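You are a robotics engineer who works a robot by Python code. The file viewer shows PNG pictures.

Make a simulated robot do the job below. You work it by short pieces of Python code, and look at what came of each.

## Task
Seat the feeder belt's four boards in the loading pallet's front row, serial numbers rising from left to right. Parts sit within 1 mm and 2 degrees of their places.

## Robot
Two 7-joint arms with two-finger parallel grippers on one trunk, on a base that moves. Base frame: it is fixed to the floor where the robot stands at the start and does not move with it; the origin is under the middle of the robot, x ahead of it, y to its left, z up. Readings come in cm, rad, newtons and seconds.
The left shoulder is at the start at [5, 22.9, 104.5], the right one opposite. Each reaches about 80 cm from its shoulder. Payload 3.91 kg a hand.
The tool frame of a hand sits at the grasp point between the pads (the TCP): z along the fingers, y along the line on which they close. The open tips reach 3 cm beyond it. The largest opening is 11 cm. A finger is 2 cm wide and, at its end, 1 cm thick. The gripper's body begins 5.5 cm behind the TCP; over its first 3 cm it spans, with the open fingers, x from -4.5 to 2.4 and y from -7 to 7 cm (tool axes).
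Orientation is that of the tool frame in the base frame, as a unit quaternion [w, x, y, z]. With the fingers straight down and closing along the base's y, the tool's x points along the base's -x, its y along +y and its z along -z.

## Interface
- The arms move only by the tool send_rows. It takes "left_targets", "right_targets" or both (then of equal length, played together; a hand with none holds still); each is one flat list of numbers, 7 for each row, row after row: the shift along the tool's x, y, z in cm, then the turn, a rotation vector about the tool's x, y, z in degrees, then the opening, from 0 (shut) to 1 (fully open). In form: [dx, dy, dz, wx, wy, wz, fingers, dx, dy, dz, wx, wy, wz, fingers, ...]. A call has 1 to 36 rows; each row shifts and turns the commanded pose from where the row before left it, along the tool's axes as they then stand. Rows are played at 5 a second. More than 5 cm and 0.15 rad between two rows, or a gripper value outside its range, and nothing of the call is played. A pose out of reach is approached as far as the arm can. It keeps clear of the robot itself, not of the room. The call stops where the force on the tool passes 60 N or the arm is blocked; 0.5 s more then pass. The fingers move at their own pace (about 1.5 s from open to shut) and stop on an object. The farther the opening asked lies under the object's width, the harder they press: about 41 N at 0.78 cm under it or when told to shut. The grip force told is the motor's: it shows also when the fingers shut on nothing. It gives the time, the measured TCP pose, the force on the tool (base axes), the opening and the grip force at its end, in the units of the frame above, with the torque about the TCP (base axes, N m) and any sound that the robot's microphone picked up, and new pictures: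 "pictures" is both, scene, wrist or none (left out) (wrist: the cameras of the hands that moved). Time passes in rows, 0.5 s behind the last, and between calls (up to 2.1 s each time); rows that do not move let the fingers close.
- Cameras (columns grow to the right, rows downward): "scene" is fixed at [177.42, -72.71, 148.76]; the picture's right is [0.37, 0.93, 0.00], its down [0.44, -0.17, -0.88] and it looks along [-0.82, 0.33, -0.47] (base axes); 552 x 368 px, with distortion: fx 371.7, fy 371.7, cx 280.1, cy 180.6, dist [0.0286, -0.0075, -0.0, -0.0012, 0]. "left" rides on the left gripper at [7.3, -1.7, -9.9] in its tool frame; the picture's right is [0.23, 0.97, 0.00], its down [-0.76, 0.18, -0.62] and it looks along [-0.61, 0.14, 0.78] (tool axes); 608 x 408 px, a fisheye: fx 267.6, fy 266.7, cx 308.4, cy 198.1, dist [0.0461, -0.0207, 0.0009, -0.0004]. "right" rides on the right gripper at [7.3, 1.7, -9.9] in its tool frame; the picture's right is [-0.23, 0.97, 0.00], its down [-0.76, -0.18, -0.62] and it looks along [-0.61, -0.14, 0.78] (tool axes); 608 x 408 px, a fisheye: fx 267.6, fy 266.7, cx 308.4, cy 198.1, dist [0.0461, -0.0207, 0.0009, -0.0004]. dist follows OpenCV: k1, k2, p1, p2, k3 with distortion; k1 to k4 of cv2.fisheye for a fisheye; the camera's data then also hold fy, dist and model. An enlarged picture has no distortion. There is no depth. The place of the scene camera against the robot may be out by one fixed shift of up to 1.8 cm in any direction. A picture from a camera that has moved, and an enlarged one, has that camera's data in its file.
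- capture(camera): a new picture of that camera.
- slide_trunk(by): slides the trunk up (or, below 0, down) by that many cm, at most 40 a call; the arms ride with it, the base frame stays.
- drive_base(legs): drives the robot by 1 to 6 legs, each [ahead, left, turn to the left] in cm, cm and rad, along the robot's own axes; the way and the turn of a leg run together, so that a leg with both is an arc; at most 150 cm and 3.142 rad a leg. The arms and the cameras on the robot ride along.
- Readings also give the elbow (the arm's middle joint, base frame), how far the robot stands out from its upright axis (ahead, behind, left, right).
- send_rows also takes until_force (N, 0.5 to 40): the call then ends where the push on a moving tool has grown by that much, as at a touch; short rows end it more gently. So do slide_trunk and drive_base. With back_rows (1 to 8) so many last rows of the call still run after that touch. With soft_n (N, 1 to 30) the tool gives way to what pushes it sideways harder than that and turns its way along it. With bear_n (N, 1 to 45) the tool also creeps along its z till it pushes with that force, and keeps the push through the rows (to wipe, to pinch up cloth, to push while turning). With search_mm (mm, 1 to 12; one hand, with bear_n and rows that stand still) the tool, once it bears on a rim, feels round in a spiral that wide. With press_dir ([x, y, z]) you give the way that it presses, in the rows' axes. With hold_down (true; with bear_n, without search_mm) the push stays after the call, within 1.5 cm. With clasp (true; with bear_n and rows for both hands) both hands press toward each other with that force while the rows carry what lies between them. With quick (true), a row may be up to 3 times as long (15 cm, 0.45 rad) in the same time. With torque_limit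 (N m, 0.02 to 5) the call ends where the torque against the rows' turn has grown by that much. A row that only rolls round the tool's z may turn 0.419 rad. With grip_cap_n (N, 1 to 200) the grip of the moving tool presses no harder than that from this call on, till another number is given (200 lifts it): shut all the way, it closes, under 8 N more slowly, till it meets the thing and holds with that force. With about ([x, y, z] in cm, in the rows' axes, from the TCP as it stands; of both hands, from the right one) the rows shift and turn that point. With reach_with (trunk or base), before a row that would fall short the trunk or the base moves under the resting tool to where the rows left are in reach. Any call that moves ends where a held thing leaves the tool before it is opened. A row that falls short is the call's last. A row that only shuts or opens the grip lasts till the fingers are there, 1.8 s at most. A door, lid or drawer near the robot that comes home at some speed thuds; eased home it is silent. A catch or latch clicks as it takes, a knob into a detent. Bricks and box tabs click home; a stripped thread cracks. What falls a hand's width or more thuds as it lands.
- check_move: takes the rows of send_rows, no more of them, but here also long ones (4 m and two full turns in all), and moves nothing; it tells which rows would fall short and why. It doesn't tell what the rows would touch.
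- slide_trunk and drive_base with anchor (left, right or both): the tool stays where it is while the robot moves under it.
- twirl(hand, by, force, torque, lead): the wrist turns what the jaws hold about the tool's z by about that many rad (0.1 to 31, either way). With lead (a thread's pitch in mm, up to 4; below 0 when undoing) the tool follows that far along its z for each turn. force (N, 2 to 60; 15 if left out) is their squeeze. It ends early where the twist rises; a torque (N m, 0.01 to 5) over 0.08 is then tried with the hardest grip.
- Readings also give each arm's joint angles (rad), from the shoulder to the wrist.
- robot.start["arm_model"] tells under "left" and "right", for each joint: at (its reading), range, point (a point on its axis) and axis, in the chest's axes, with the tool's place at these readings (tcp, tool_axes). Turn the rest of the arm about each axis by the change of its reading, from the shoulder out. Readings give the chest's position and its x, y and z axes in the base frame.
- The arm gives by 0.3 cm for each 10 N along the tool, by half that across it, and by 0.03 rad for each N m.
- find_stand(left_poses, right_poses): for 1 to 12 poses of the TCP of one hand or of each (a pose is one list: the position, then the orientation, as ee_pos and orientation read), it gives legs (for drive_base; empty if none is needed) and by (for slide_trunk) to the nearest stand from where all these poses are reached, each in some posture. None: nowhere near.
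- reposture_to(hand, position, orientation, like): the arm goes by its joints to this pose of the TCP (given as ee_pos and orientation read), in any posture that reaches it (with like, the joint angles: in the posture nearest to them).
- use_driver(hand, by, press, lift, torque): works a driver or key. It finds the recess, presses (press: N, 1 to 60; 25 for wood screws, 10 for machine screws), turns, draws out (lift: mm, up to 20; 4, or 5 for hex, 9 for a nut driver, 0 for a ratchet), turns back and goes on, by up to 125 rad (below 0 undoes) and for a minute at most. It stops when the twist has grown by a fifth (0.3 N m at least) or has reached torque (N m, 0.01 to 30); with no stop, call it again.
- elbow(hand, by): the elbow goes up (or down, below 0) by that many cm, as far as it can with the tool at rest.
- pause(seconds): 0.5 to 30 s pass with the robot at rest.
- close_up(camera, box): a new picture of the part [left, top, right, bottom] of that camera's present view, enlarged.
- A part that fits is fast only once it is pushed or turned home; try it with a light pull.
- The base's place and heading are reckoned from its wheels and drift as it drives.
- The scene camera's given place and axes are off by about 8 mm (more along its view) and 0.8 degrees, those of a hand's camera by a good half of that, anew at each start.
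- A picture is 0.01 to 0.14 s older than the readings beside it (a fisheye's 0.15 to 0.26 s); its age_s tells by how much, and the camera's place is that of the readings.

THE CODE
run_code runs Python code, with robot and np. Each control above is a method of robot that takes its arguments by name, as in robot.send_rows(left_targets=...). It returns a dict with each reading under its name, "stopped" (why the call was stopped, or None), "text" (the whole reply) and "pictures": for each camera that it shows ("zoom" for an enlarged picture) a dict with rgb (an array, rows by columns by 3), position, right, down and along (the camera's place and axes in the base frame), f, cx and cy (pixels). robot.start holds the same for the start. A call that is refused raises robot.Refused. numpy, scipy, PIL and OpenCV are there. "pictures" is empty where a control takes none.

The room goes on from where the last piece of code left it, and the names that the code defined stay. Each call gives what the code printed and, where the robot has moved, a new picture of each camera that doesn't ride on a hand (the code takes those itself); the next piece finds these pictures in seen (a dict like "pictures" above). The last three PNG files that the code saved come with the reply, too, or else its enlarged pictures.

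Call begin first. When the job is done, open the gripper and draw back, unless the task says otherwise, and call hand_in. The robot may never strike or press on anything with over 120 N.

Request:
begin()

```text
The code runs in /workdir/runs/start0.
time_s: 0.0
left_ee_pos: [31.01, 16.59, 123.18]
left_orientation: [-0.001, 0.0, 1.0, -0.001]
left_ft_force: [0.4, 0.2, -0.8]
left_torque: [-0.02, 0.0, 0.02]
left_width: 10.99
left_gripper_force: 0.1
left_joint angles: [2.681, 0.614, -1.778, 1.555, 2.499, -2.011, 1.063]
left_elbow: [17.15, 39.08, 127.77]
right_ee_pos: [33.93, -9.76, 129.84]
right_orientation: [0.0, 0.001, 1.0, 0.001]
right_ft_force: [-0.6, 0.1, 0.7]
right_torque: [0.02, 0.0, -0.03]
right_width: 10.99
right_gripper_force: 0.1
right_joint angles: [2.911, 0.157, -2.285, 1.075, -0.304, 2.011, -2.44]
right_elbow: [13.34, -26.26, 134.29]
trunk travel left (down, up): [-26.5, 23.8]
robot x, y, heading: [0.18, 0.17, 0.002]
stands out: [38.7, 29.5, 46.0, 33.7]
chest position: [0.09, 0.04, 104.47]
chest axes: [[1.0, 0.0, 0.0], [0.0, 1.0, 0.0], [0.0, 0.0, 1.0]]
at 0 s; pictures: scene
```

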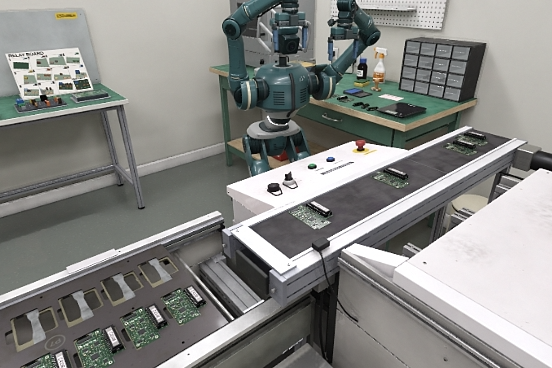

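```python
from PIL import Image
print(robot.start.keys())
print(robot.start['arm_model'])
def sv(p,name,scale=1):
    im=Image.fromarray(p['rgb'])
    if scale!=1: im=im.resize((int(im.width*scale),int(im.height*scale)),Image.LANCZOS)
    im.save(name)
r=robot.close_up(camera='scene',box=[0,220,240,368]); sv(r['pictures']['zoom'],'a.png')
print({k:v for k,v in r['pictures']['zoom'].items() if k!='rgb'})
r=robot.close_up(camera='scene',box=[220,110,500,290]); sv(r['pictures']['zoom'],'b.png')
r=robot.capture(camera='right'); sv(r['pictures']['right'],'c.png')
print({k:v for k,v in r['pictures']['right'].items() if k!='rgb'})
print(r['text'])
```

```text
dict_keys(['stopped', 'text', 'time_s', 'left_ee_pos', 'left_orientation', 'left_ft_force', 'left_torque', 'left_width', 'left_gripper_force', 'left_joint angles', 'left_elbow', 'right_ee_pos', 'right_orientation', 'right_ft_force', 'right_torque', 'right_width', 'right_gripper_force', 'right_joint angles', 'right_elbow', 'trunk travel left (down, up)', 'robot x, y, heading', 'stands out', 'chest position', 'chest axes', 'pictures', 'arm_model'])
{'left': {'at': [2.6803, 0.61436, -1.77762, 1.55439, 2.50018, -2.0101, 1.06291], 'range': [[-1.15192, 2.96706], [-0.40143, 2.56563], [-2.56563, 2.56563], [0.03491, 2.51327], [-2.86234, 2.86234], [-2.00713, 2.00713], [-3.00197, 3.00197]], 'point': [[5.0, 16.46, 0.0], [5.0, 22.9, 0.0], [8.38, 28.26, 6.8], [17.15, 39.17, 23.51], [22.09, 32.77, 29.05], [31.09, 16.65, 37.73], [31.09, 16.64, 32.23]], 'axis': [[0.0, -1.0, 0.0], [-0.8955, 0.0, 0.4451], [-0.3637, -0.5765, -0.7317], [0.8237, 0.1679, -0.5417], [-0.441, 0.7901, -0.4257], [-0.8733, -0.4872, 0.0003], [0.0, 0.0005, 1.0]], 'slides': [False, False, False, False, False, False, False], 'tcp': [31.09, 16.64, 18.73], 'tool_axes': [[-1.0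, -0.001, 0.0], [-0.001, 1.0, -0.0005], [0.0, -0.0005, -1.0]]}, 'right': {'at': [2.91103, 0.15656, -2.28533, 1.0746, -0.30404, 2.00992, -2.4398], 'range': [[-1.15192, 2.96706], [-0.40143, 2.56563], [-2.56563, 2.56563], [0.03491, 2.51327], [-2.86234, 2.86234], [-2.00713, 2.00713], [-3.00197, 3.00197]], 'point': [[5.0, -16.46, 0.0], [5.0, -22.9, 0.0], [7.1, -24.35, 8.94], [13.33, -26.24, 29.74], [19.74, -21.64, 35.56], [33.86, -9.77, 44.27], [33.86, -9.76, 38.77]], 'axis': [[0.0, -1.0, 0.0], [0.9735, 0.0, -0.2286], [0.2258, -0.156, 0.9616], [-0.712, 0.6473, 0.2722], [0.6922, 0.5819, 0.4269], [-0.6441, 0.765, 0.0015], [0.0005, 0.0024, -1.0]], 'slides': [False, False, False, False, False, False, False], 'tcp': [33.87, -9.73, 25.27], 'tool_axes': [[-1.0, 0.002, -0.0005], [0.002, 1.0, 0.0024], [0.0005, 0.0024, -1.0]]}}
{'position': array([177.42, -72.71, 148.76]), 'right': array([0.3692, 0.9294, 0.    ]), 'down': array([ 0.4352, -0.1729, -0.8836]), 'along': array([-0.8212,  0.3262, -0.4682]), 'f': 869.6, 'cx': 644.7, 'cy': -68.4, 'age_s': 0.1}
{'position': array([ 26.46,  -7.88, 139.64]), 'right': array([0.2284, 0.9736, 0.002 ]), 'down': array([ 0.7611, -0.1798,  0.6232]), 'along': array([ 0.6071, -0.1408, -0.782 ]), 'f': 267.6, 'cx': 308.4, 'cy': 198.1, 'fy': 266.7, 'dist': array([ 0.0461, -0.0207,  0.0009, -0.0004]), 'model': 'fisheye', 'age_s': 0.237}
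taken
at 0 s; pictures: a.png, b.png, c.png
```

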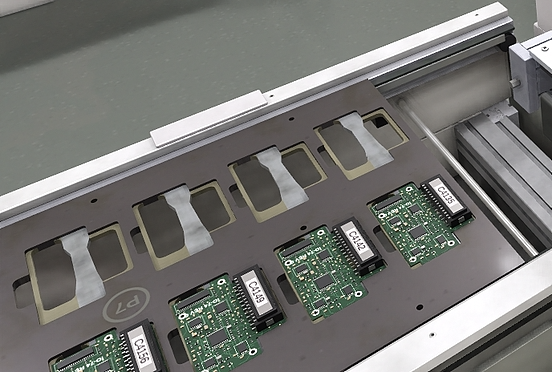

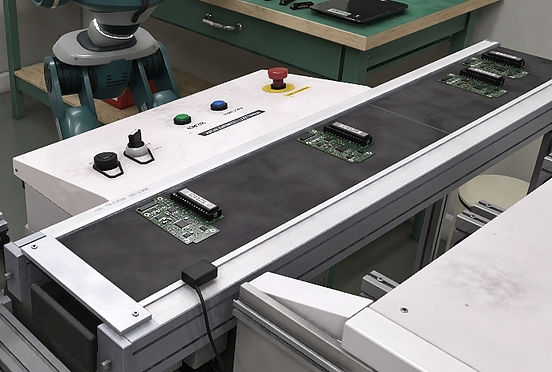

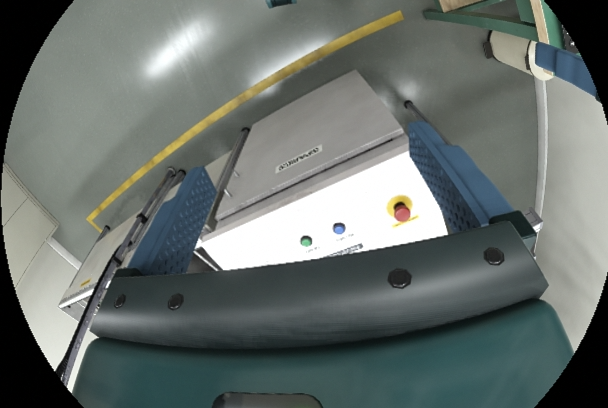

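```python
r=robot.close_up(camera='scene',box=[290,135,390,202]); sv(r['pictures']['zoom'],'a.png',2)
r=robot.close_up(camera='scene',box=[280,185,350,232]); sv(r['pictures']['zoom'],'b.png',2)
r=robot.close_up(camera='scene',box=[0,40,120,120]); sv(r['pictures']['zoom'],'c.png',2)
```

```text
at 0 s; pictures: a.png, b.png, c.png
```

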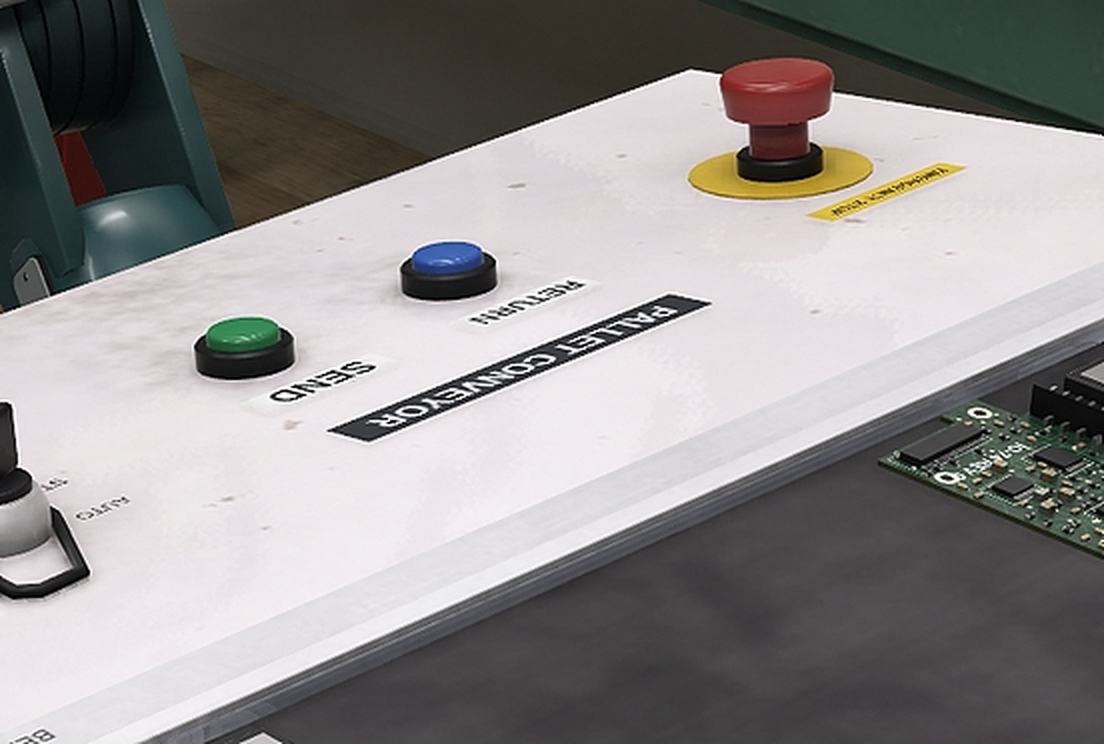

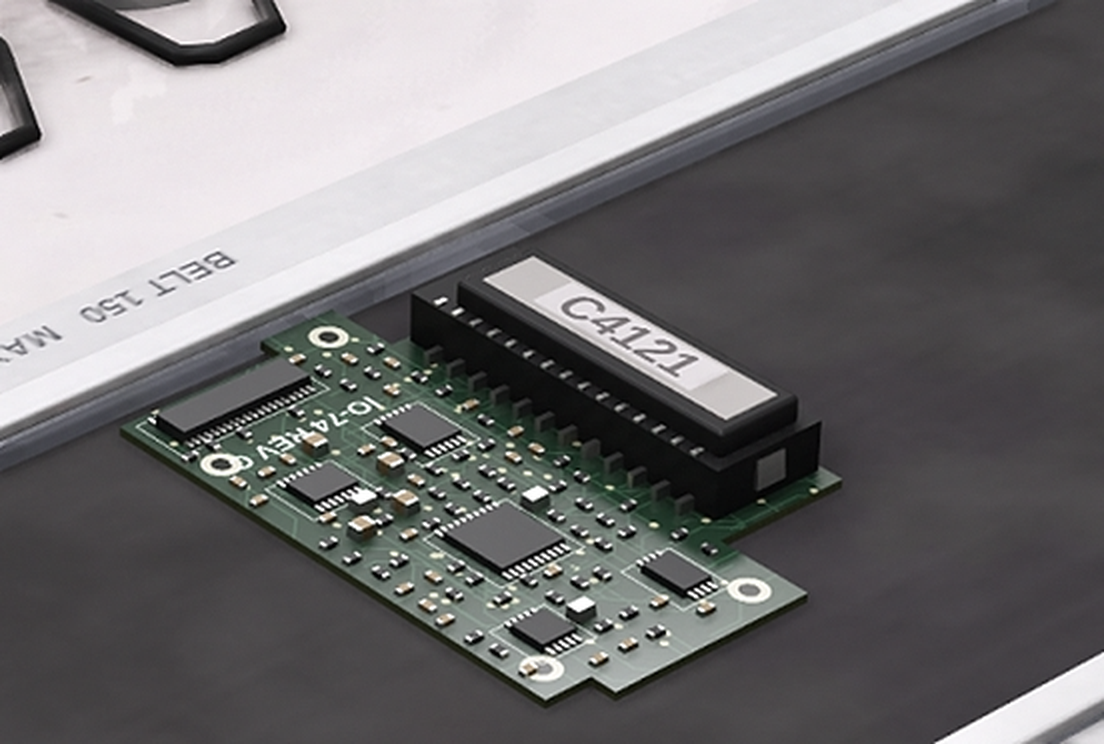

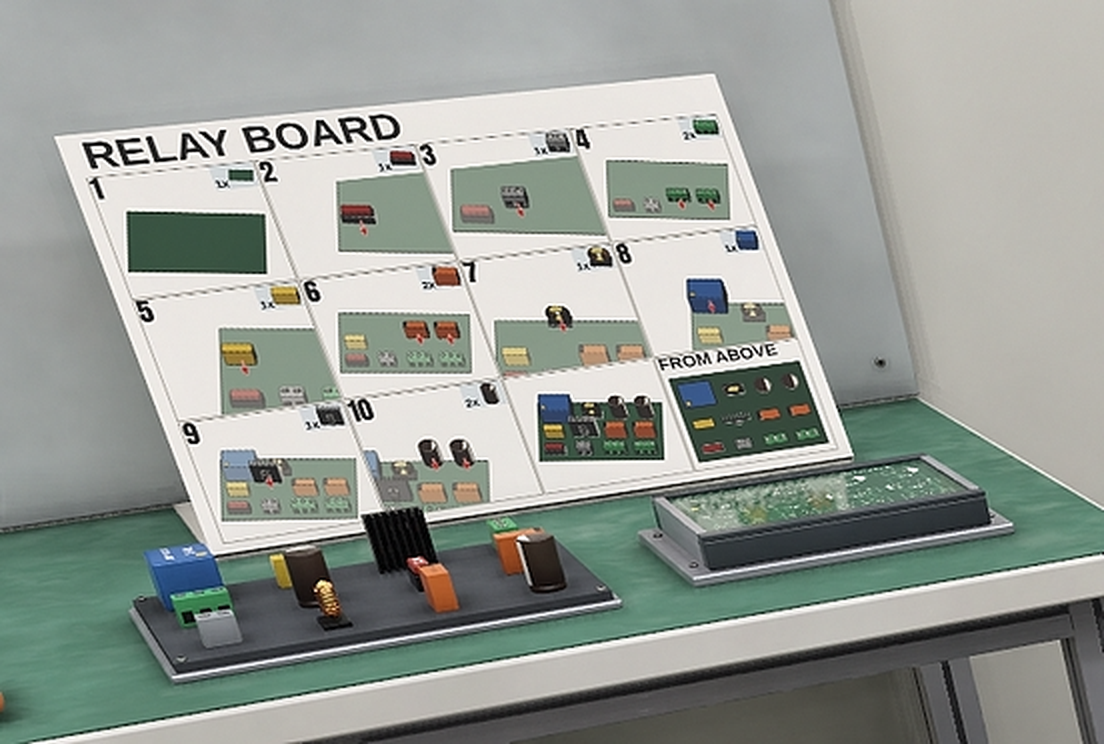

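```python
r=robot.close_up(camera='scene',box=[125,250,215,330]); sv(r['pictures']['zoom'],'a.png',2)
r=robot.close_up(camera='scene',box=[0,280,132,368]); sv(r['pictures']['zoom'],'b.png',2)
r=robot.close_up(camera='scene',box=[360,115,510,215]); sv(r['pictures']['zoom'],'c.png',2)
```

```text
at 0 s; pictures: a.png, b.png, c.png
```

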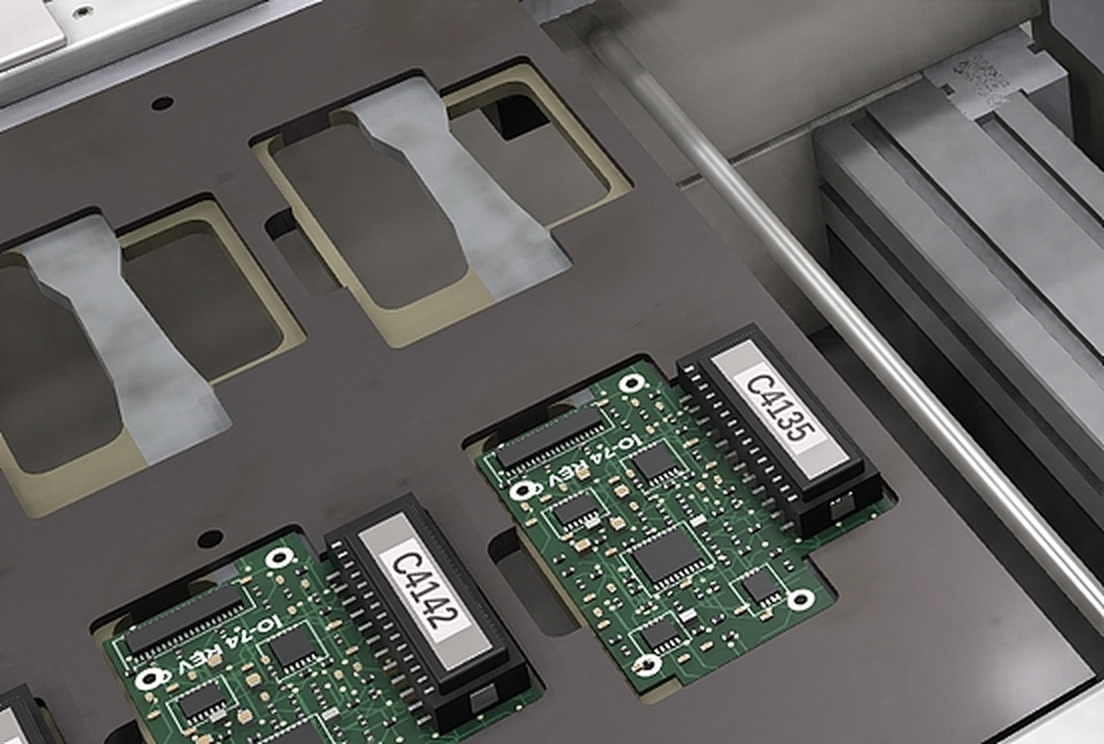

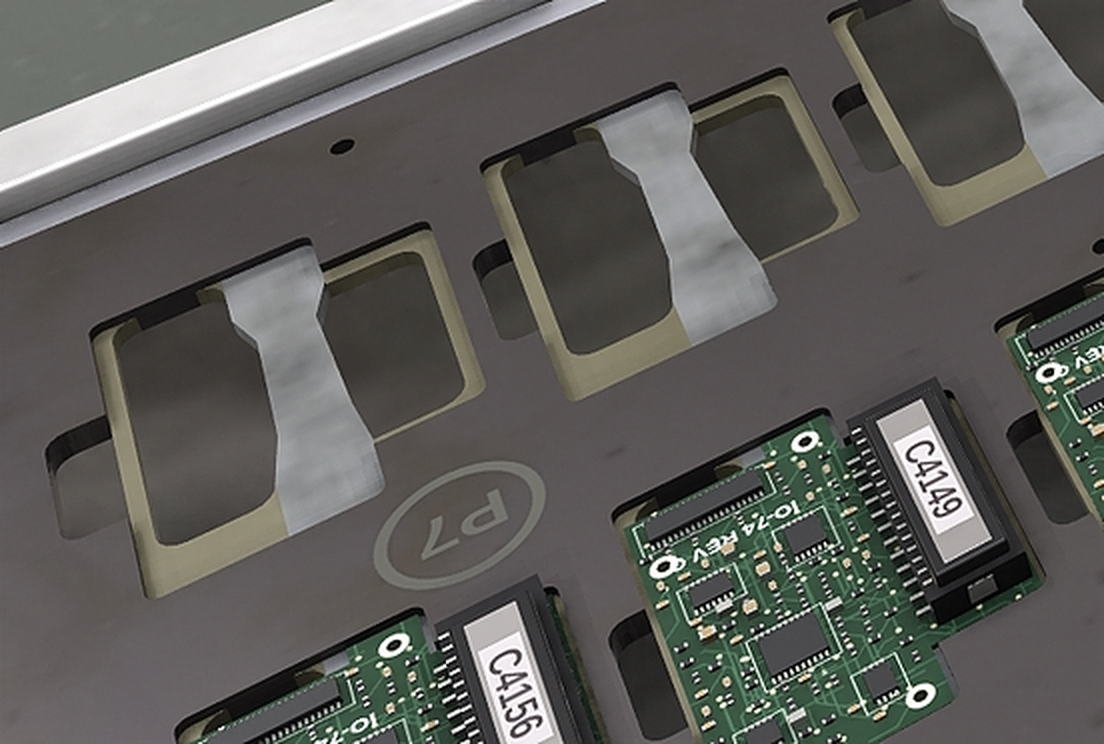

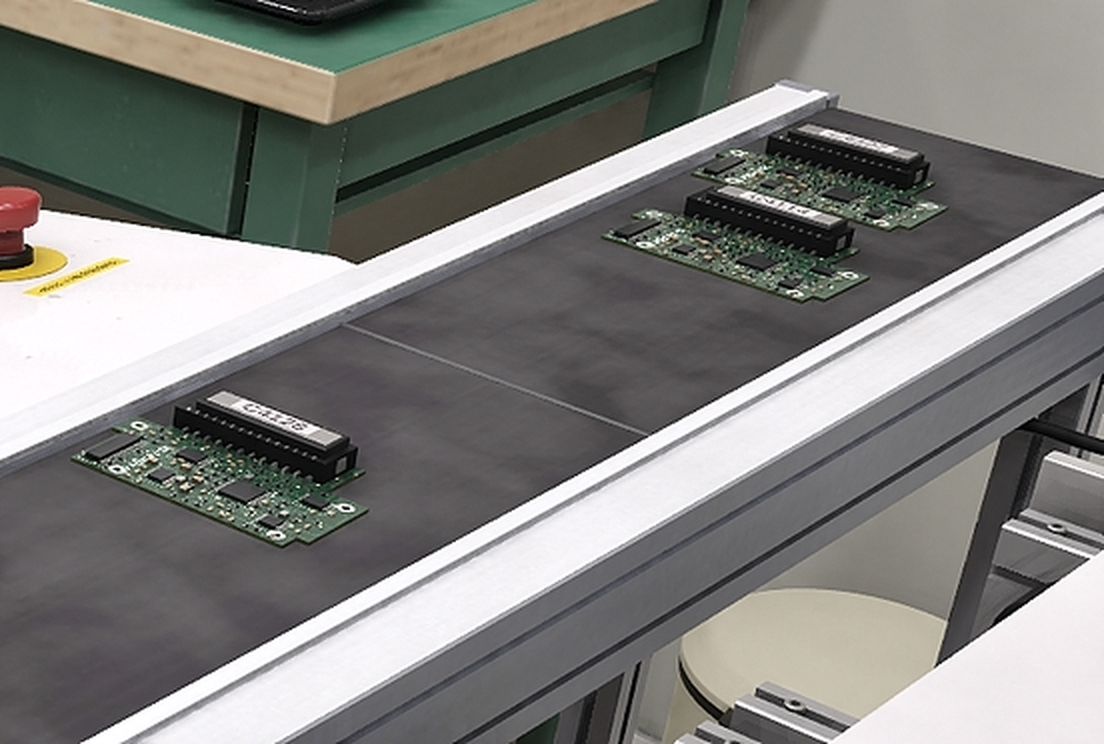

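```python
import cv2
from scipy.spatial.transform import Rotation as Rot
np.set_printoptions(precision=3,suppress=True,linewidth=150)
def ray(p,uv):
    uv=np.array(uv,float).reshape(-1,1,2)
    K=np.array([[p['f'],0,p['cx']],[0,p.get('fy',p['f']),p['cy']],[0,0,1.]])
    if p.get('model')=='fisheye':
        n=cv2.fisheye.undistortPoints(uv,K,np.array(p['dist'],float)).reshape(-1,2)
    elif 'dist' in p and p['dist'] is not None:
        n=cv2.undistortPoints(uv,K,np.array(p['dist'],float)).reshape(-1,2)
    else:
        n=(uv.reshape(-1,2)-[p['cx'],p['cy']])/[p['f'],p.get('fy',p['f'])]
    d=n[:,:1]*p['right']+n[:,1:]*p['down']+p['along']
    return d/np.linalg.norm(d,axis=1,keepdims=True)
def onz(p,uv,z):
    d=ray(p,uv); t=(z-p['position'][2])/d[:,2]
    return p['position']+d*t[:,None]
def tri(obs):
    A=np.zeros((3,3));b=np.zeros(3)
    for p,uv in obs:
        d=ray(p,uv)[0];M=np.eye(3)-np.outer(d,d);A+=M;b+=M@p['position']
    X=np.linalg.solve(A,b)
    res=[np.linalg.norm(np.cross(X-p['position'],ray(p,uv)[0])) for p,uv in obs]
    return X,np.array(res)
S=robot.start['pictures']['scene']; print({k:v for k,v in S.items() if k!='rgb'})
pr=robot.capture(camera='right')['pictures']['right']
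pl=robot.capture(camera='left')['pictures']['left']; sv(pl,'a.png',2)
print(tri([(S,(360,141.5)),(pr,(403,213))]))
print(tri([(S,(312,165.5)),(pr,(307,241))]))
print(tri([(S,(330.5,158.5)),(pr,(339,228))]))
sv(S,'b.png',2)
```

```text
{'position': array([177.42, -72.71, 148.76]), 'right': array([0.369, 0.929, 0.   ]), 'down': array([ 0.435, -0.173, -0.884]), 'along': array([-0.821,  0.326, -0.468]), 'f': 371.7, 'cx': 280.1, 'cy': 180.6, 'fy': 371.7, 'dist': array([ 0.029, -0.007, -0.   , -0.001,  0.   ]), 'model': 'radial', 'age_s': 0.1}
(array([68.131,  3.382, 96.904]), array([0.604, 0.604]))
(array([ 75.146, -19.956,  93.973]), array([0.387, 0.387]))
(array([ 72.359, -11.341,  94.008]), array([0.371, 0.371]))
at 0 s; pictures: a.png, b.png
```

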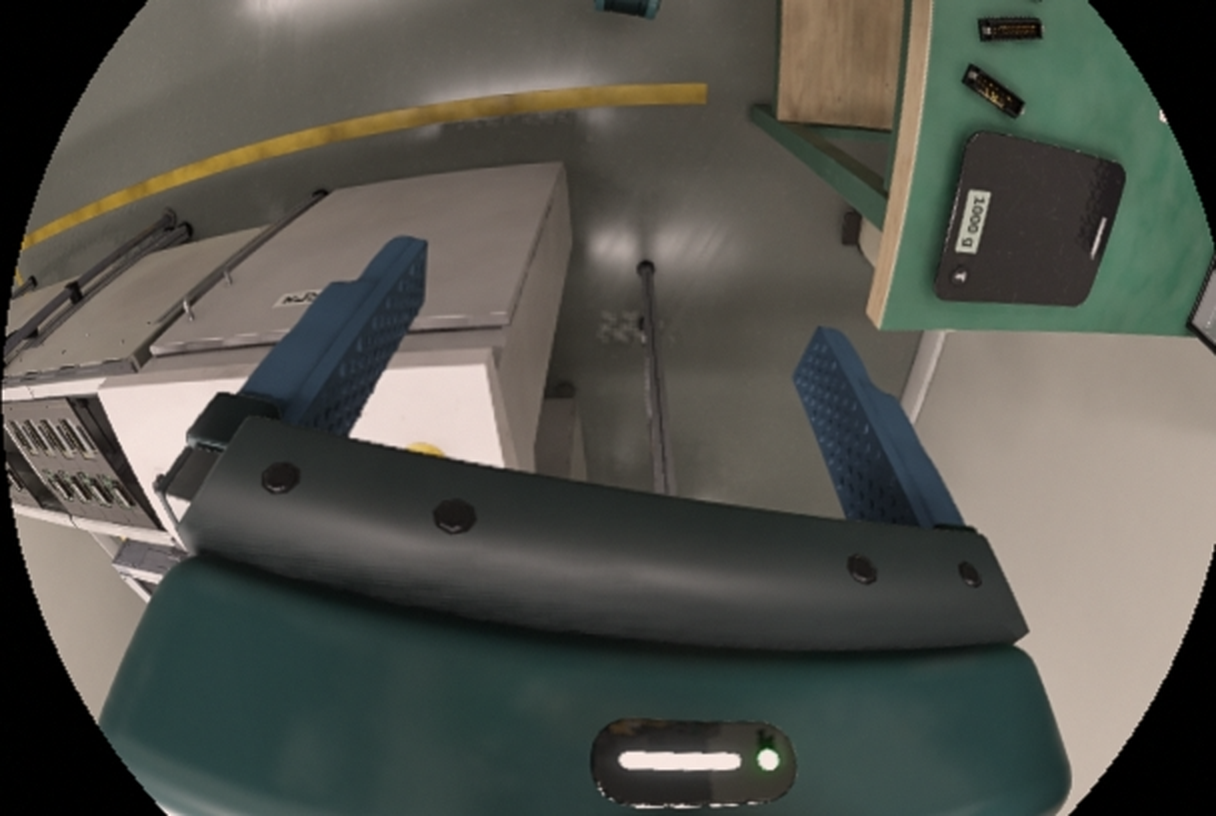

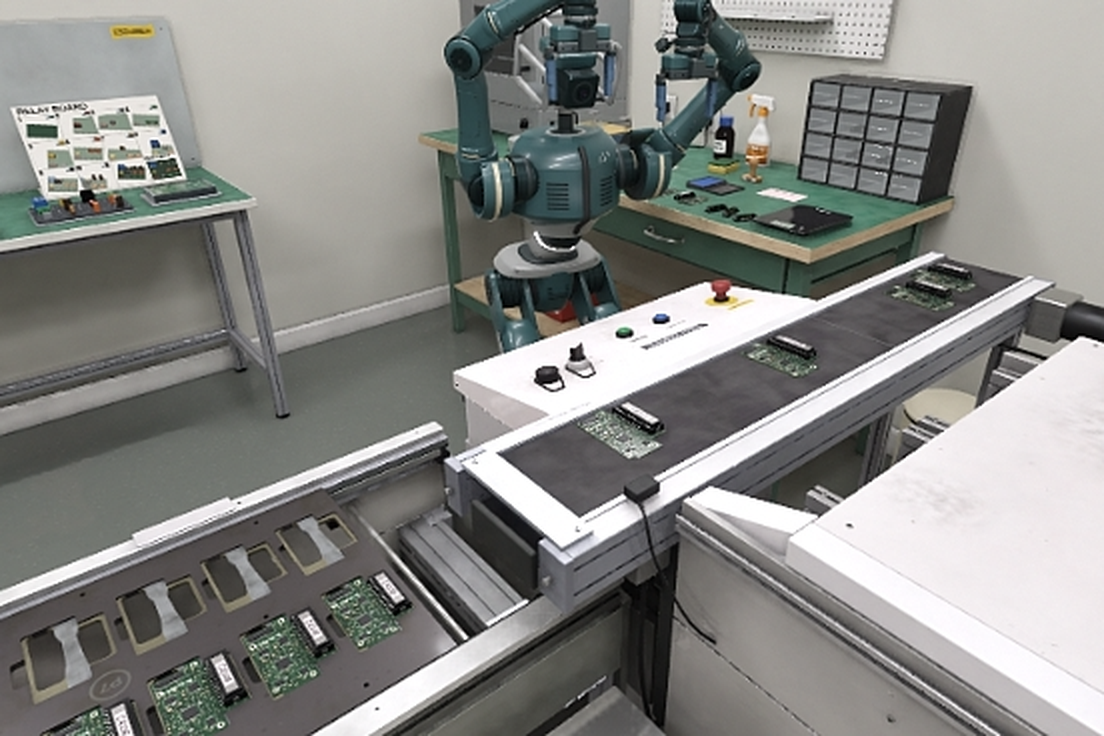

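```python
for z in (90,94,98,102):
    print('z',z)
    print(' belt corners',onz(S,[(250,227),(290,259),(472,127),(515,142)],z)[:,:2].round(1).tolist())
    print(' boards',onz(S,[(319,209),(396,173),(466,143),(474,136)],z)[:,:2].round(1).tolist())
for z in (80,85,90,94):
    print('z',z)
    print(' pockets',onz(S,[(158,270),(122,288),(81,307),(35,329)],z)[:,:2].round(1).tolist())
    print(' back',onz(S,[(183,305),(143,326),(98,347)],z)[:,:2].round(1).tolist())
    print(' rail',onz(S,[(218,212),(0,296)],z)[:,:2].round(1).tolist())
print('panel',onz(S,[(227,186),(352,141),(405,150)],93)[:,:2].round(1).tolist())
print('cabinet bottom', onz(pl,[(565/2,163/2),(325/2,190/2)],10), onz(pl,[(495/2,350/2)],93))
print('table corner', tri([(pl,(875/2,322/2)),(S,(404,124.5))]))
print('yellow line', onz(pl,[(705/2,93/2),(25/2,238/2)],0))
```

```text
z 90
 belt corners [[96.5, -49.4], [112.8, -44.5], [58.0, 69.7], [78.6, 71.6]]
 boards [[95.2, -27.7], [84.1, 8.1], [71.9, 52.2], [67.0, 61.5]]
z 94
 belt corners [[102.0, -51.0], [117.2, -46.4], [66.2, 60.0], [85.3, 61.8]]
 boards [[100.8, -30.8], [90.4, 2.6], [79.1, 43.7], [74.6, 52.4]]
z 98
 belt corners [[107.5, -52.6], [121.6, -48.3], [74.3, 50.4], [92.0, 52.0]]
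 boards [[106.4, -33.8], [96.8, -2.9], [86.3, 35.2], [82.1, 43.3]]
z 102
 belt corners [[113.0, -54.2], [126.0, -50.2], [82.4, 40.7], [98.8, 42.2]]
 boards [[112.0, -36.9], [103.1, -8.4], [93.4, 26.7], [89.6, 34.1]]
z 80
 pockets [[92.7, -74.6], [96.2, -83.7], [99.2, -92.8], [102.4, -101.8]]
 back [[107.8, -70.2], [110.7, -79.5], [112.8, -88.7]]
 rail [[70.2, -52.9], [87.8, -111.3]]
z 85
 pockets [[98.8, -74.5], [102.1, -82.9], [104.9, -91.4], [107.9, -99.7]]
 back [[112.8, -70.4], [115.5, -79.0], [117.5, -87.5]]
 rail [[78.0, -54.3], [94.3, -108.5]]
z 90
 pockets [[105.0, -74.3], [108.0, -82.1], [110.6, -89.9], [113.3, -97.5]]
 back [[117.9, -70.6], [120.4, -78.5], [122.2, -86.4]]
 rail [[85.8, -55.8], [100.8, -105.7]]
z 94
 pockets [[109.9, -74.2], [112.7, -81.5], [115.2, -88.7], [117.7, -95.8]]
 back [[122.0, -70.7], [124.3, -78.1], [126.0, -85.4]]
 rail [[92.1, -56.9], [106.1, -103.5]]
panel [[76.9, -50.6], [58.8, 5.4], [74.1, 19.2]]
cabinet bottom [[ 55.62   10.144  10.   ]
 [ 71.518 -49.178  10.   ]] [[52.177 10.1   93.   ]]
table corner (array([41.952, 45.136, 89.606]), array([0.591, 0.591]))
yellow line [[  33.045   38.359    0.   ]
 [ 102.272 -209.738    0.   ]]
at 0 s; pictures: none, as the robot has not moved
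```

```python
r=robot.pause(seconds=1.0); print(r['text'])
r=robot.close_up(camera='scene',box=[220,110,500,290]); sv(r['pictures']['zoom'],'b.png',2)
```

```text
time_s: 1.0
left_ee_pos: [31.01, 16.58, 123.18]
left_orientation: [-0.001, 0.0, 1.0, -0.001]
left_ft_force: [-0.7, -0.4, 0.2]
left_mean force: [0.02, -0.22, -0.2]
left_torque: [-0.04, 0.03, -0.02]
left_width: 10.99
left_gripper_force: 0.0
left_joint angles: [2.681, 0.614, -1.778, 1.555, 2.499, -2.011, 1.063]
left_elbow: [17.15, 39.08, 127.77]
right_ee_pos: [33.93, -9.76, 129.84]
right_orientation: [0.0, 0.001, 1.0, 0.001]
right_ft_force: [-0.4, 0.5, 0.4]
right_mean force: [0.0, -0.19, -0.26]
right_torque: [0.02, -0.01, -0.06]
right_width: 10.99
right_gripper_force: 0.0
right_joint angles: [2.911, 0.157, -2.285, 1.075, -0.304, 2.011, -2.44]
right_elbow: [13.34, -26.26, 134.29]
trunk travel left (down, up): [-26.5, 23.8]
robot x, y, heading: [0.18, 0.17, 0.002]
stands out: [38.7, 29.5, 46.0, 33.7]
chest position: [0.09, 0.04, 104.47]
chest axes: [[1.0, 0.0, 0.0], [0.0, 1.0, 0.0], [0.0, 0.0, 1.0]]
at 1 s; pictures: scene, b.png
```

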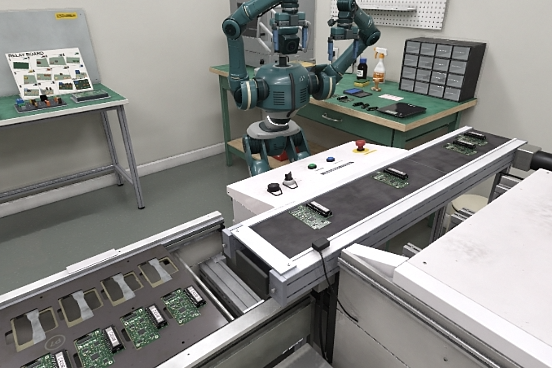

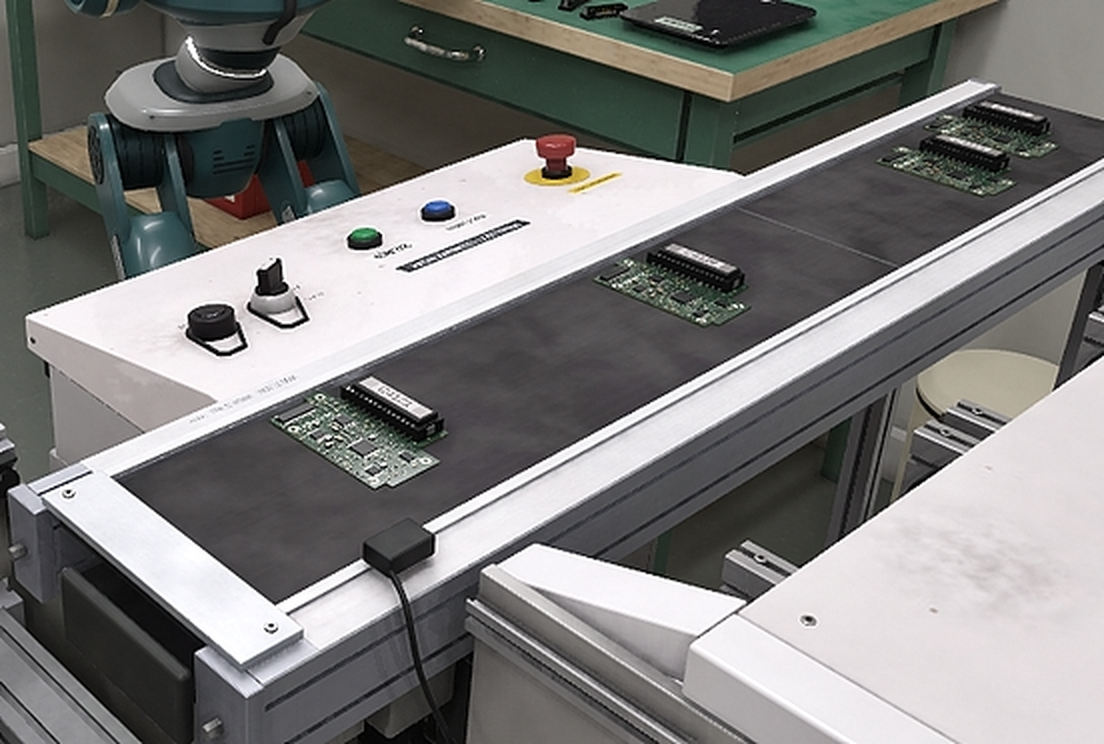

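```python
print(onz(S,[(141,207),(120,184)],0))
th=0.30
U=np.array([np.cos(th),np.sin(th),0]);V=np.array([-np.sin(th),np.cos(th),0])
def uv(P): P=np.array(P);return np.stack([P@U,P@V,P[...,2]],-1)
print(uv(onz(pl,[(705/2,93/2),(400/2,110/2),(25/2,238/2)],0)))
print(uv(onz(pr,[(403,14),(240,100),(88,220)],0)))
print(uv(onz(pr,[(357,70),(247,129),(172,171)],5)))
print(uv(onz(pr,[(408,150),(205,235)],93)))
def q_down(yaw):
    R=Rot.from_euler('z',yaw)*Rot.from_quat([0,1,0,0])
    q=R.as_quat();return [q[3],q[0],q[1],q[2]]
def P(u,v,z): return u*U+v*V+np.array([0,0,z])
print(robot.find_stand(right_poses=[list(P(88,-58,99))+q_down(th),list(P(88,-58,115))+q_down(th),list(P(73,-100,88))+q_down(th)]))
```

```text
[[ -82.693  -81.678    0.   ]
 [-127.211  -95.541    0.   ]]
[[  42.904   26.88     0.   ]
 [  39.044  -47.267    0.   ]
 [  35.722 -230.594    0.   ]]
[[  42.911   26.904    0.   ]
 [  41.666  -68.851    0.   ]
 [  38.397 -259.52     0.   ]]
[[  57.871   -7.724    5.   ]
 [  56.571  -73.824    5.   ]
 [  51.975 -133.562    5.   ]]
[[ 54.507 -10.195  93.   ]
 [ 51.983 -64.018  93.   ]]
{'stopped': None, 'text': 'legs: [[37.5, -37.5, 0.0], [0.0, 0.0, 1.047]]\nby: 10.0', 'legs': [[37.5, -37.5, 0.0], [0.0, 0.0, 1.047]], 'by': 10.0, 'pictures': {}}
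at 1 s; pictures: scene
```

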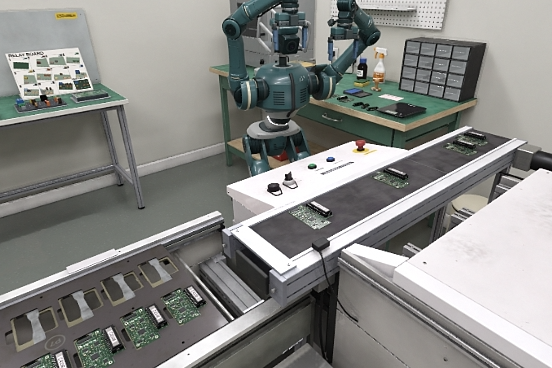

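```python
th=0.28
U=np.array([np.cos(th),np.sin(th),0]);V=np.array([-np.sin(th),np.cos(th),0])
t=P(12,-40,0);print(t)
r=robot.drive_base(legs=[[t[0]-0.18,t[1]-0.17,0],[0,0,th]])
print(r['text'])
r=robot.slide_trunk(by=10); print(r['text'])
```

```text
[ 22.587 -35.126   0.   ]
time_s: 5.8
left_ee_pos: [46.89, -10.94, 123.17]
left_orientation: [0.0, -0.143, 0.99, -0.001]
left_ft_force: [-1.3, 0.2, 0.0]
left_torque: [0.03, -0.02, -0.01]
left_width: 10.99
left_gripper_force: 0.0
left_joint angles: [2.681, 0.614, -1.778, 1.555, 2.499, -2.011, 1.063]
left_elbow: [27.4, 6.83, 128.1]
right_ee_pos: [57.02, -35.41, 129.69]
right_orientation: [0.0, -0.142, 0.99, 0.001]
right_ft_force: [0.5, 0.2, 0.6]
right_torque: [0.02, -0.04, -0.02]
right_width: 10.99
right_gripper_force: 0.1
right_joint angles: [2.911, 0.157, -2.285, 1.075, -0.304, 2.011, -2.44]
right_elbow: [42.03, -57.38, 134.15]
trunk travel left (down, up): [-26.5, 23.8]
robot x, y, heading: [22.22, -35.41, 0.286]
stands out: [38.7, 29.5, 45.9, 33.7]
chest position: [21.72, -35.65, 104.39]
chest axes: [[0.959, 0.2836, 0.0], [-0.2836, 0.959, 0.0002], [0.0001, -0.0002, 1.0]]
time_s: 7.6
left_ee_pos: [46.86, -10.92, 133.02]
left_orientation: [0.0, -0.144, 0.99, 0.0]
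left_ft_force: [0.4, 1.3, 0.0]
left_torque: [0.0, -0.02, -0.01]
left_width: 10.99
left_gripper_force: 0.1
left_joint angles: [2.681, 0.614, -1.78, 1.555, 2.501, -2.009, 1.063]
left_elbow: [27.02, 6.77, 137.95]
right_ee_pos: [57.05, -35.4, 139.69]
right_orientation: [0.0, -0.142, 0.99, 0.002]
right_ft_force: [0.2, -0.7, -0.1]
right_torque: [0.02, 0.01, 0.03]
right_width: 10.99
right_gripper_force: 0.1
right_joint angles: [2.913, 0.157, -2.288, 1.077, -0.302, 2.009, -2.44]
right_elbow: [41.94, -57.13, 144.16]
trunk travel left (down, up): [-36.5, 13.8]
robot x, y, heading: [22.22, -35.4, 0.286]
stands out: [38.7, 29.5, 46.0, 33.7]
chest position: [21.75, -35.69, 114.38]
chest axes: [[0.9588, 0.284, -0.0001], [-0.284, 0.9588, -0.0001], [0.0001, 0.0001, 1.0]]
at 8 s; pictures: scene
```

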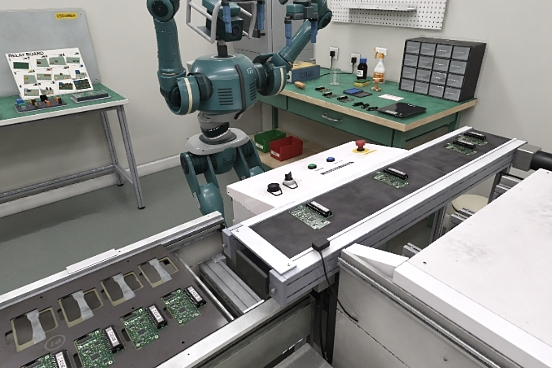

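```python
last={'r':r}
def Rq(q): return Rot.from_quat([q[1],q[2],q[3],q[0]])
def qR(R): q=R.as_quat(); return [float(q[3]),float(q[0]),float(q[1]),float(q[2])]
def pose(h,r=None):
    r=r or last['r']; return np.array(r[h+'_ee_pos'],float),Rq(r[h+'_orientation'])
def Rdown(yaw,pitch=0):
    # pitch>0: fingers lean forward (away from robot)
    return Rot.from_euler('z',yaw)*Rot.from_euler('y',-pitch)*Rot.from_quat([0,1,0,0])
grip={'left':1.0,'right':1.0}
def mkrows(p0,R0,p1,R1,g,step=3.0,astep=0.1,n=None):
    dr=(R0.inv()*R1).as_rotvec()
    n=n or max(1,int(np.ceil(max(np.linalg.norm(p1-p0)/step,np.linalg.norm(dr)/astep))))
    rows=[];R=R0
    for i in range(n):
        d=R.inv().apply((p1-p0)/n)
        rows+=[float(x) for x in d]+[float(x) for x in np.degrees(dr/n)]+[float(g)]
        R=R*Rot.from_rotvec(dr/n)
    return rows
def brief(r,h='right'):
    p,R=pose(h,r)
    print(h,'t',r['time_s'],'uvz',uv(p).round(2),'rot err',np.degrees((R*Rdown(th).inv()).as_rotvec()).round(2),'F',r[h+'_ft_force'],r.get(h+'_mean force'),'T',r[h+'_torque'],'w',r[h+'_width'],'gf',r[h+'_gripper_force'],'stop',r['stopped'])
def send(h,rows,**k):
    r=robot.send_rows(**{h+'_targets':rows},**k); last['r']=r; return r
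def goto(h,p1,R1,g=None,step=3.0,astep=0.1,quiet=False,hold=1,**k):
    if g is not None: grip[h]=g
    p0,R0=pose(h)
    rows=mkrows(p0,R0,np.array(p1,float),R1,grip[h],step,astep)+[0,0,0,0,0,0,grip[h]]*hold
    r=send(h,rows,**k)
    if not quiet: brief(r,h)
    return r
def chk(h,p1,R1):
    p0,R0=pose(h)
    return robot.check_move(**{h+'_targets':mkrows(p0,R0,np.array(p1,float),R1,grip[h])})['text']
brief(r);brief(r,'left')
print(chk('right',P(75,-58,125),Rdown(th)))
print(chk('right',P(80,-58,120),Rdown(th)))
print(chk('right',P(80,-58,115),Rdown(th,0.4)))
print(chk('right',P(88,-58,100),Rdown(th)))
```

```text
right t 7.6 uvz [ 45.05 -49.79 139.69] rot err [0.23 0.03 0.28] F [0.2, -0.7, -0.1] None T [0.02, 0.01, 0.03] w 10.99 gf 0.1 stop None
left t 7.6 uvz [ 42.02 -23.44 133.02] rot err [0.   0.   0.51] F [0.4, 1.3, 0.0] None T [0.0, -0.02, -0.01] w 10.99 gf 0.1 stop None
right hand would fall short: row 9, 10, 11, 12 (row 9: joint 3, 6 at its end (1 is at the shoulder); short by 0.9 cm and 0.0 rad; no clear posture reaches the last pose from here; it does with the base 20.0 cm ahead and 0.0 to the left; it does with the tool turned by [0.14, -0.506, 0.0] rad about the base axes; with reach_with the robot looks for a place from which the rows are in reach)
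right hand would fall short: row 10, 11, 12, 13, 14 (row 10: joint 3, 6 at its end (1 is at the shoulder); short by 1.6 cm and 0.0 rad; no clear posture reaches the last pose from here; it does with the base 20.0 cm ahead and 0.0 to the left; with reach_with the robot looks for a place from which the rows are in reach)
every row is in reach
right hand would fall short: row 14, 15, 16, 17, 18, 19, 20 (row 14: the arm is stretched; short by 0.8 cm and 0.0 rad; no clear posture reaches the last pose from here; it does with the base 20.0 cm ahead and 0.0 to the left; with reach_with the robot looks for a place from which the rows are in reach)
at 8 s; pictures: scene
```

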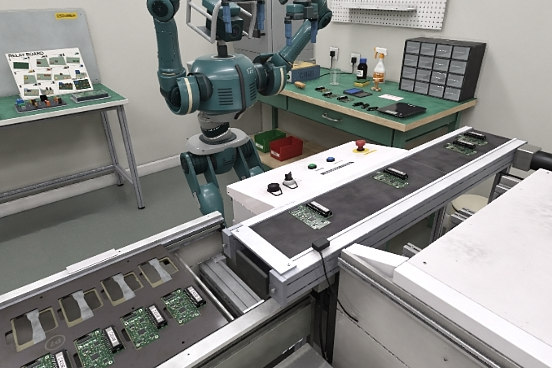

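```python
r=goto('right',P(72,-58,124),Rdown(th,0.5),pictures='both')
p1=r['pictures']['right']; sv(p1,'a.png',2); print(r['right_joint angles'],r['right_elbow'],r['stands out'])
```

```text
right t 10.4 uvz [ 71.97 -57.99 123.98] rot err [  7.72 -27.43  -0.03] F [-0.5, 0.0, 0.2] None T [-0.01, -0.01, -0.02] w 10.99 gf 0.0 stop None
[2.367, 0.384, -2.138, 1.122, -1.117, 1.309, -2.538] [56.37, -59.61, 134.78] [63.2, 29.5, 46.0, 40.4]
at 10 s; pictures: scene, a.png
```

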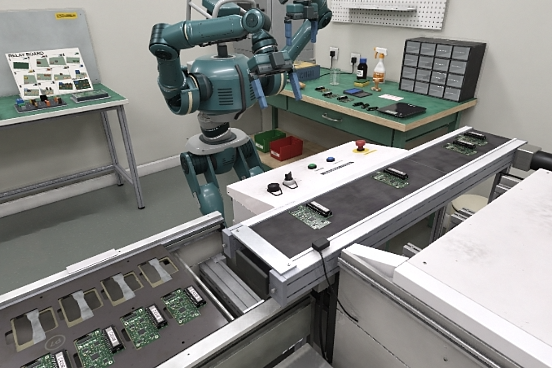

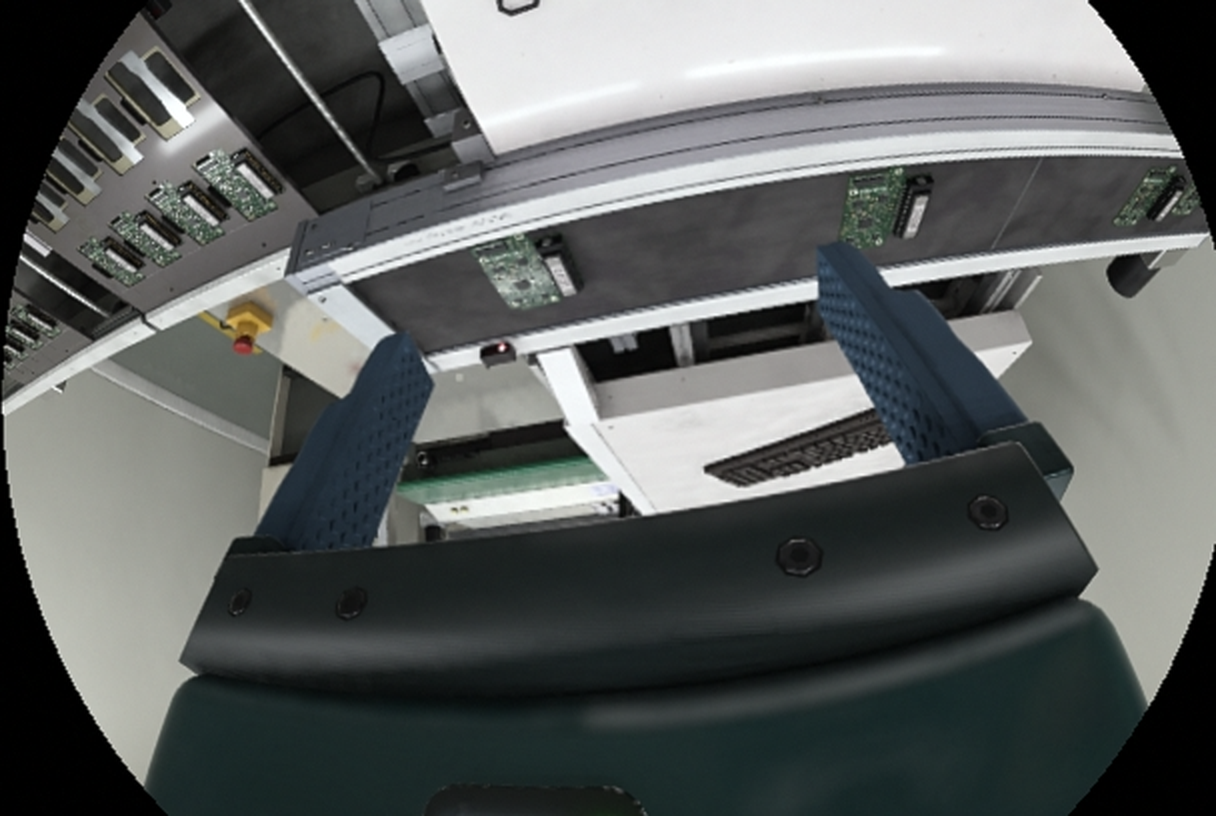

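```python
def zoom(cam,box,name=None,scale=2):
    p=robot.close_up(camera=cam,box=[float(b) for b in box])['pictures']['zoom']
    if name: sv(p,name,scale)
    return p
z1=zoom('right',[200,90,320,170],'a.png')
print({k:v for k,v in z1.items() if k!='rgb'},z1['rgb'].shape)
z2=zoom('right',[0,10,160,200],'b.png')
zs=zoom('scene',[280,185,350,232])
z3=zoom('right',[520,65,608,125],'c.png')
```

```text
{'position': array([ 74.09, -37.2 , 129.17]), 'right': array([-0.079,  0.991,  0.108]), 'down': array([ 0.405, -0.067,  0.912]), 'along': array([ 0.911,  0.116, -0.396]), 'f': 1229.9, 'cx': 551.8, 'cy': 645.2, 'age_s': 0.233} (608, 608, 3)
at 10 s; pictures: a.png, b.png, c.png
```

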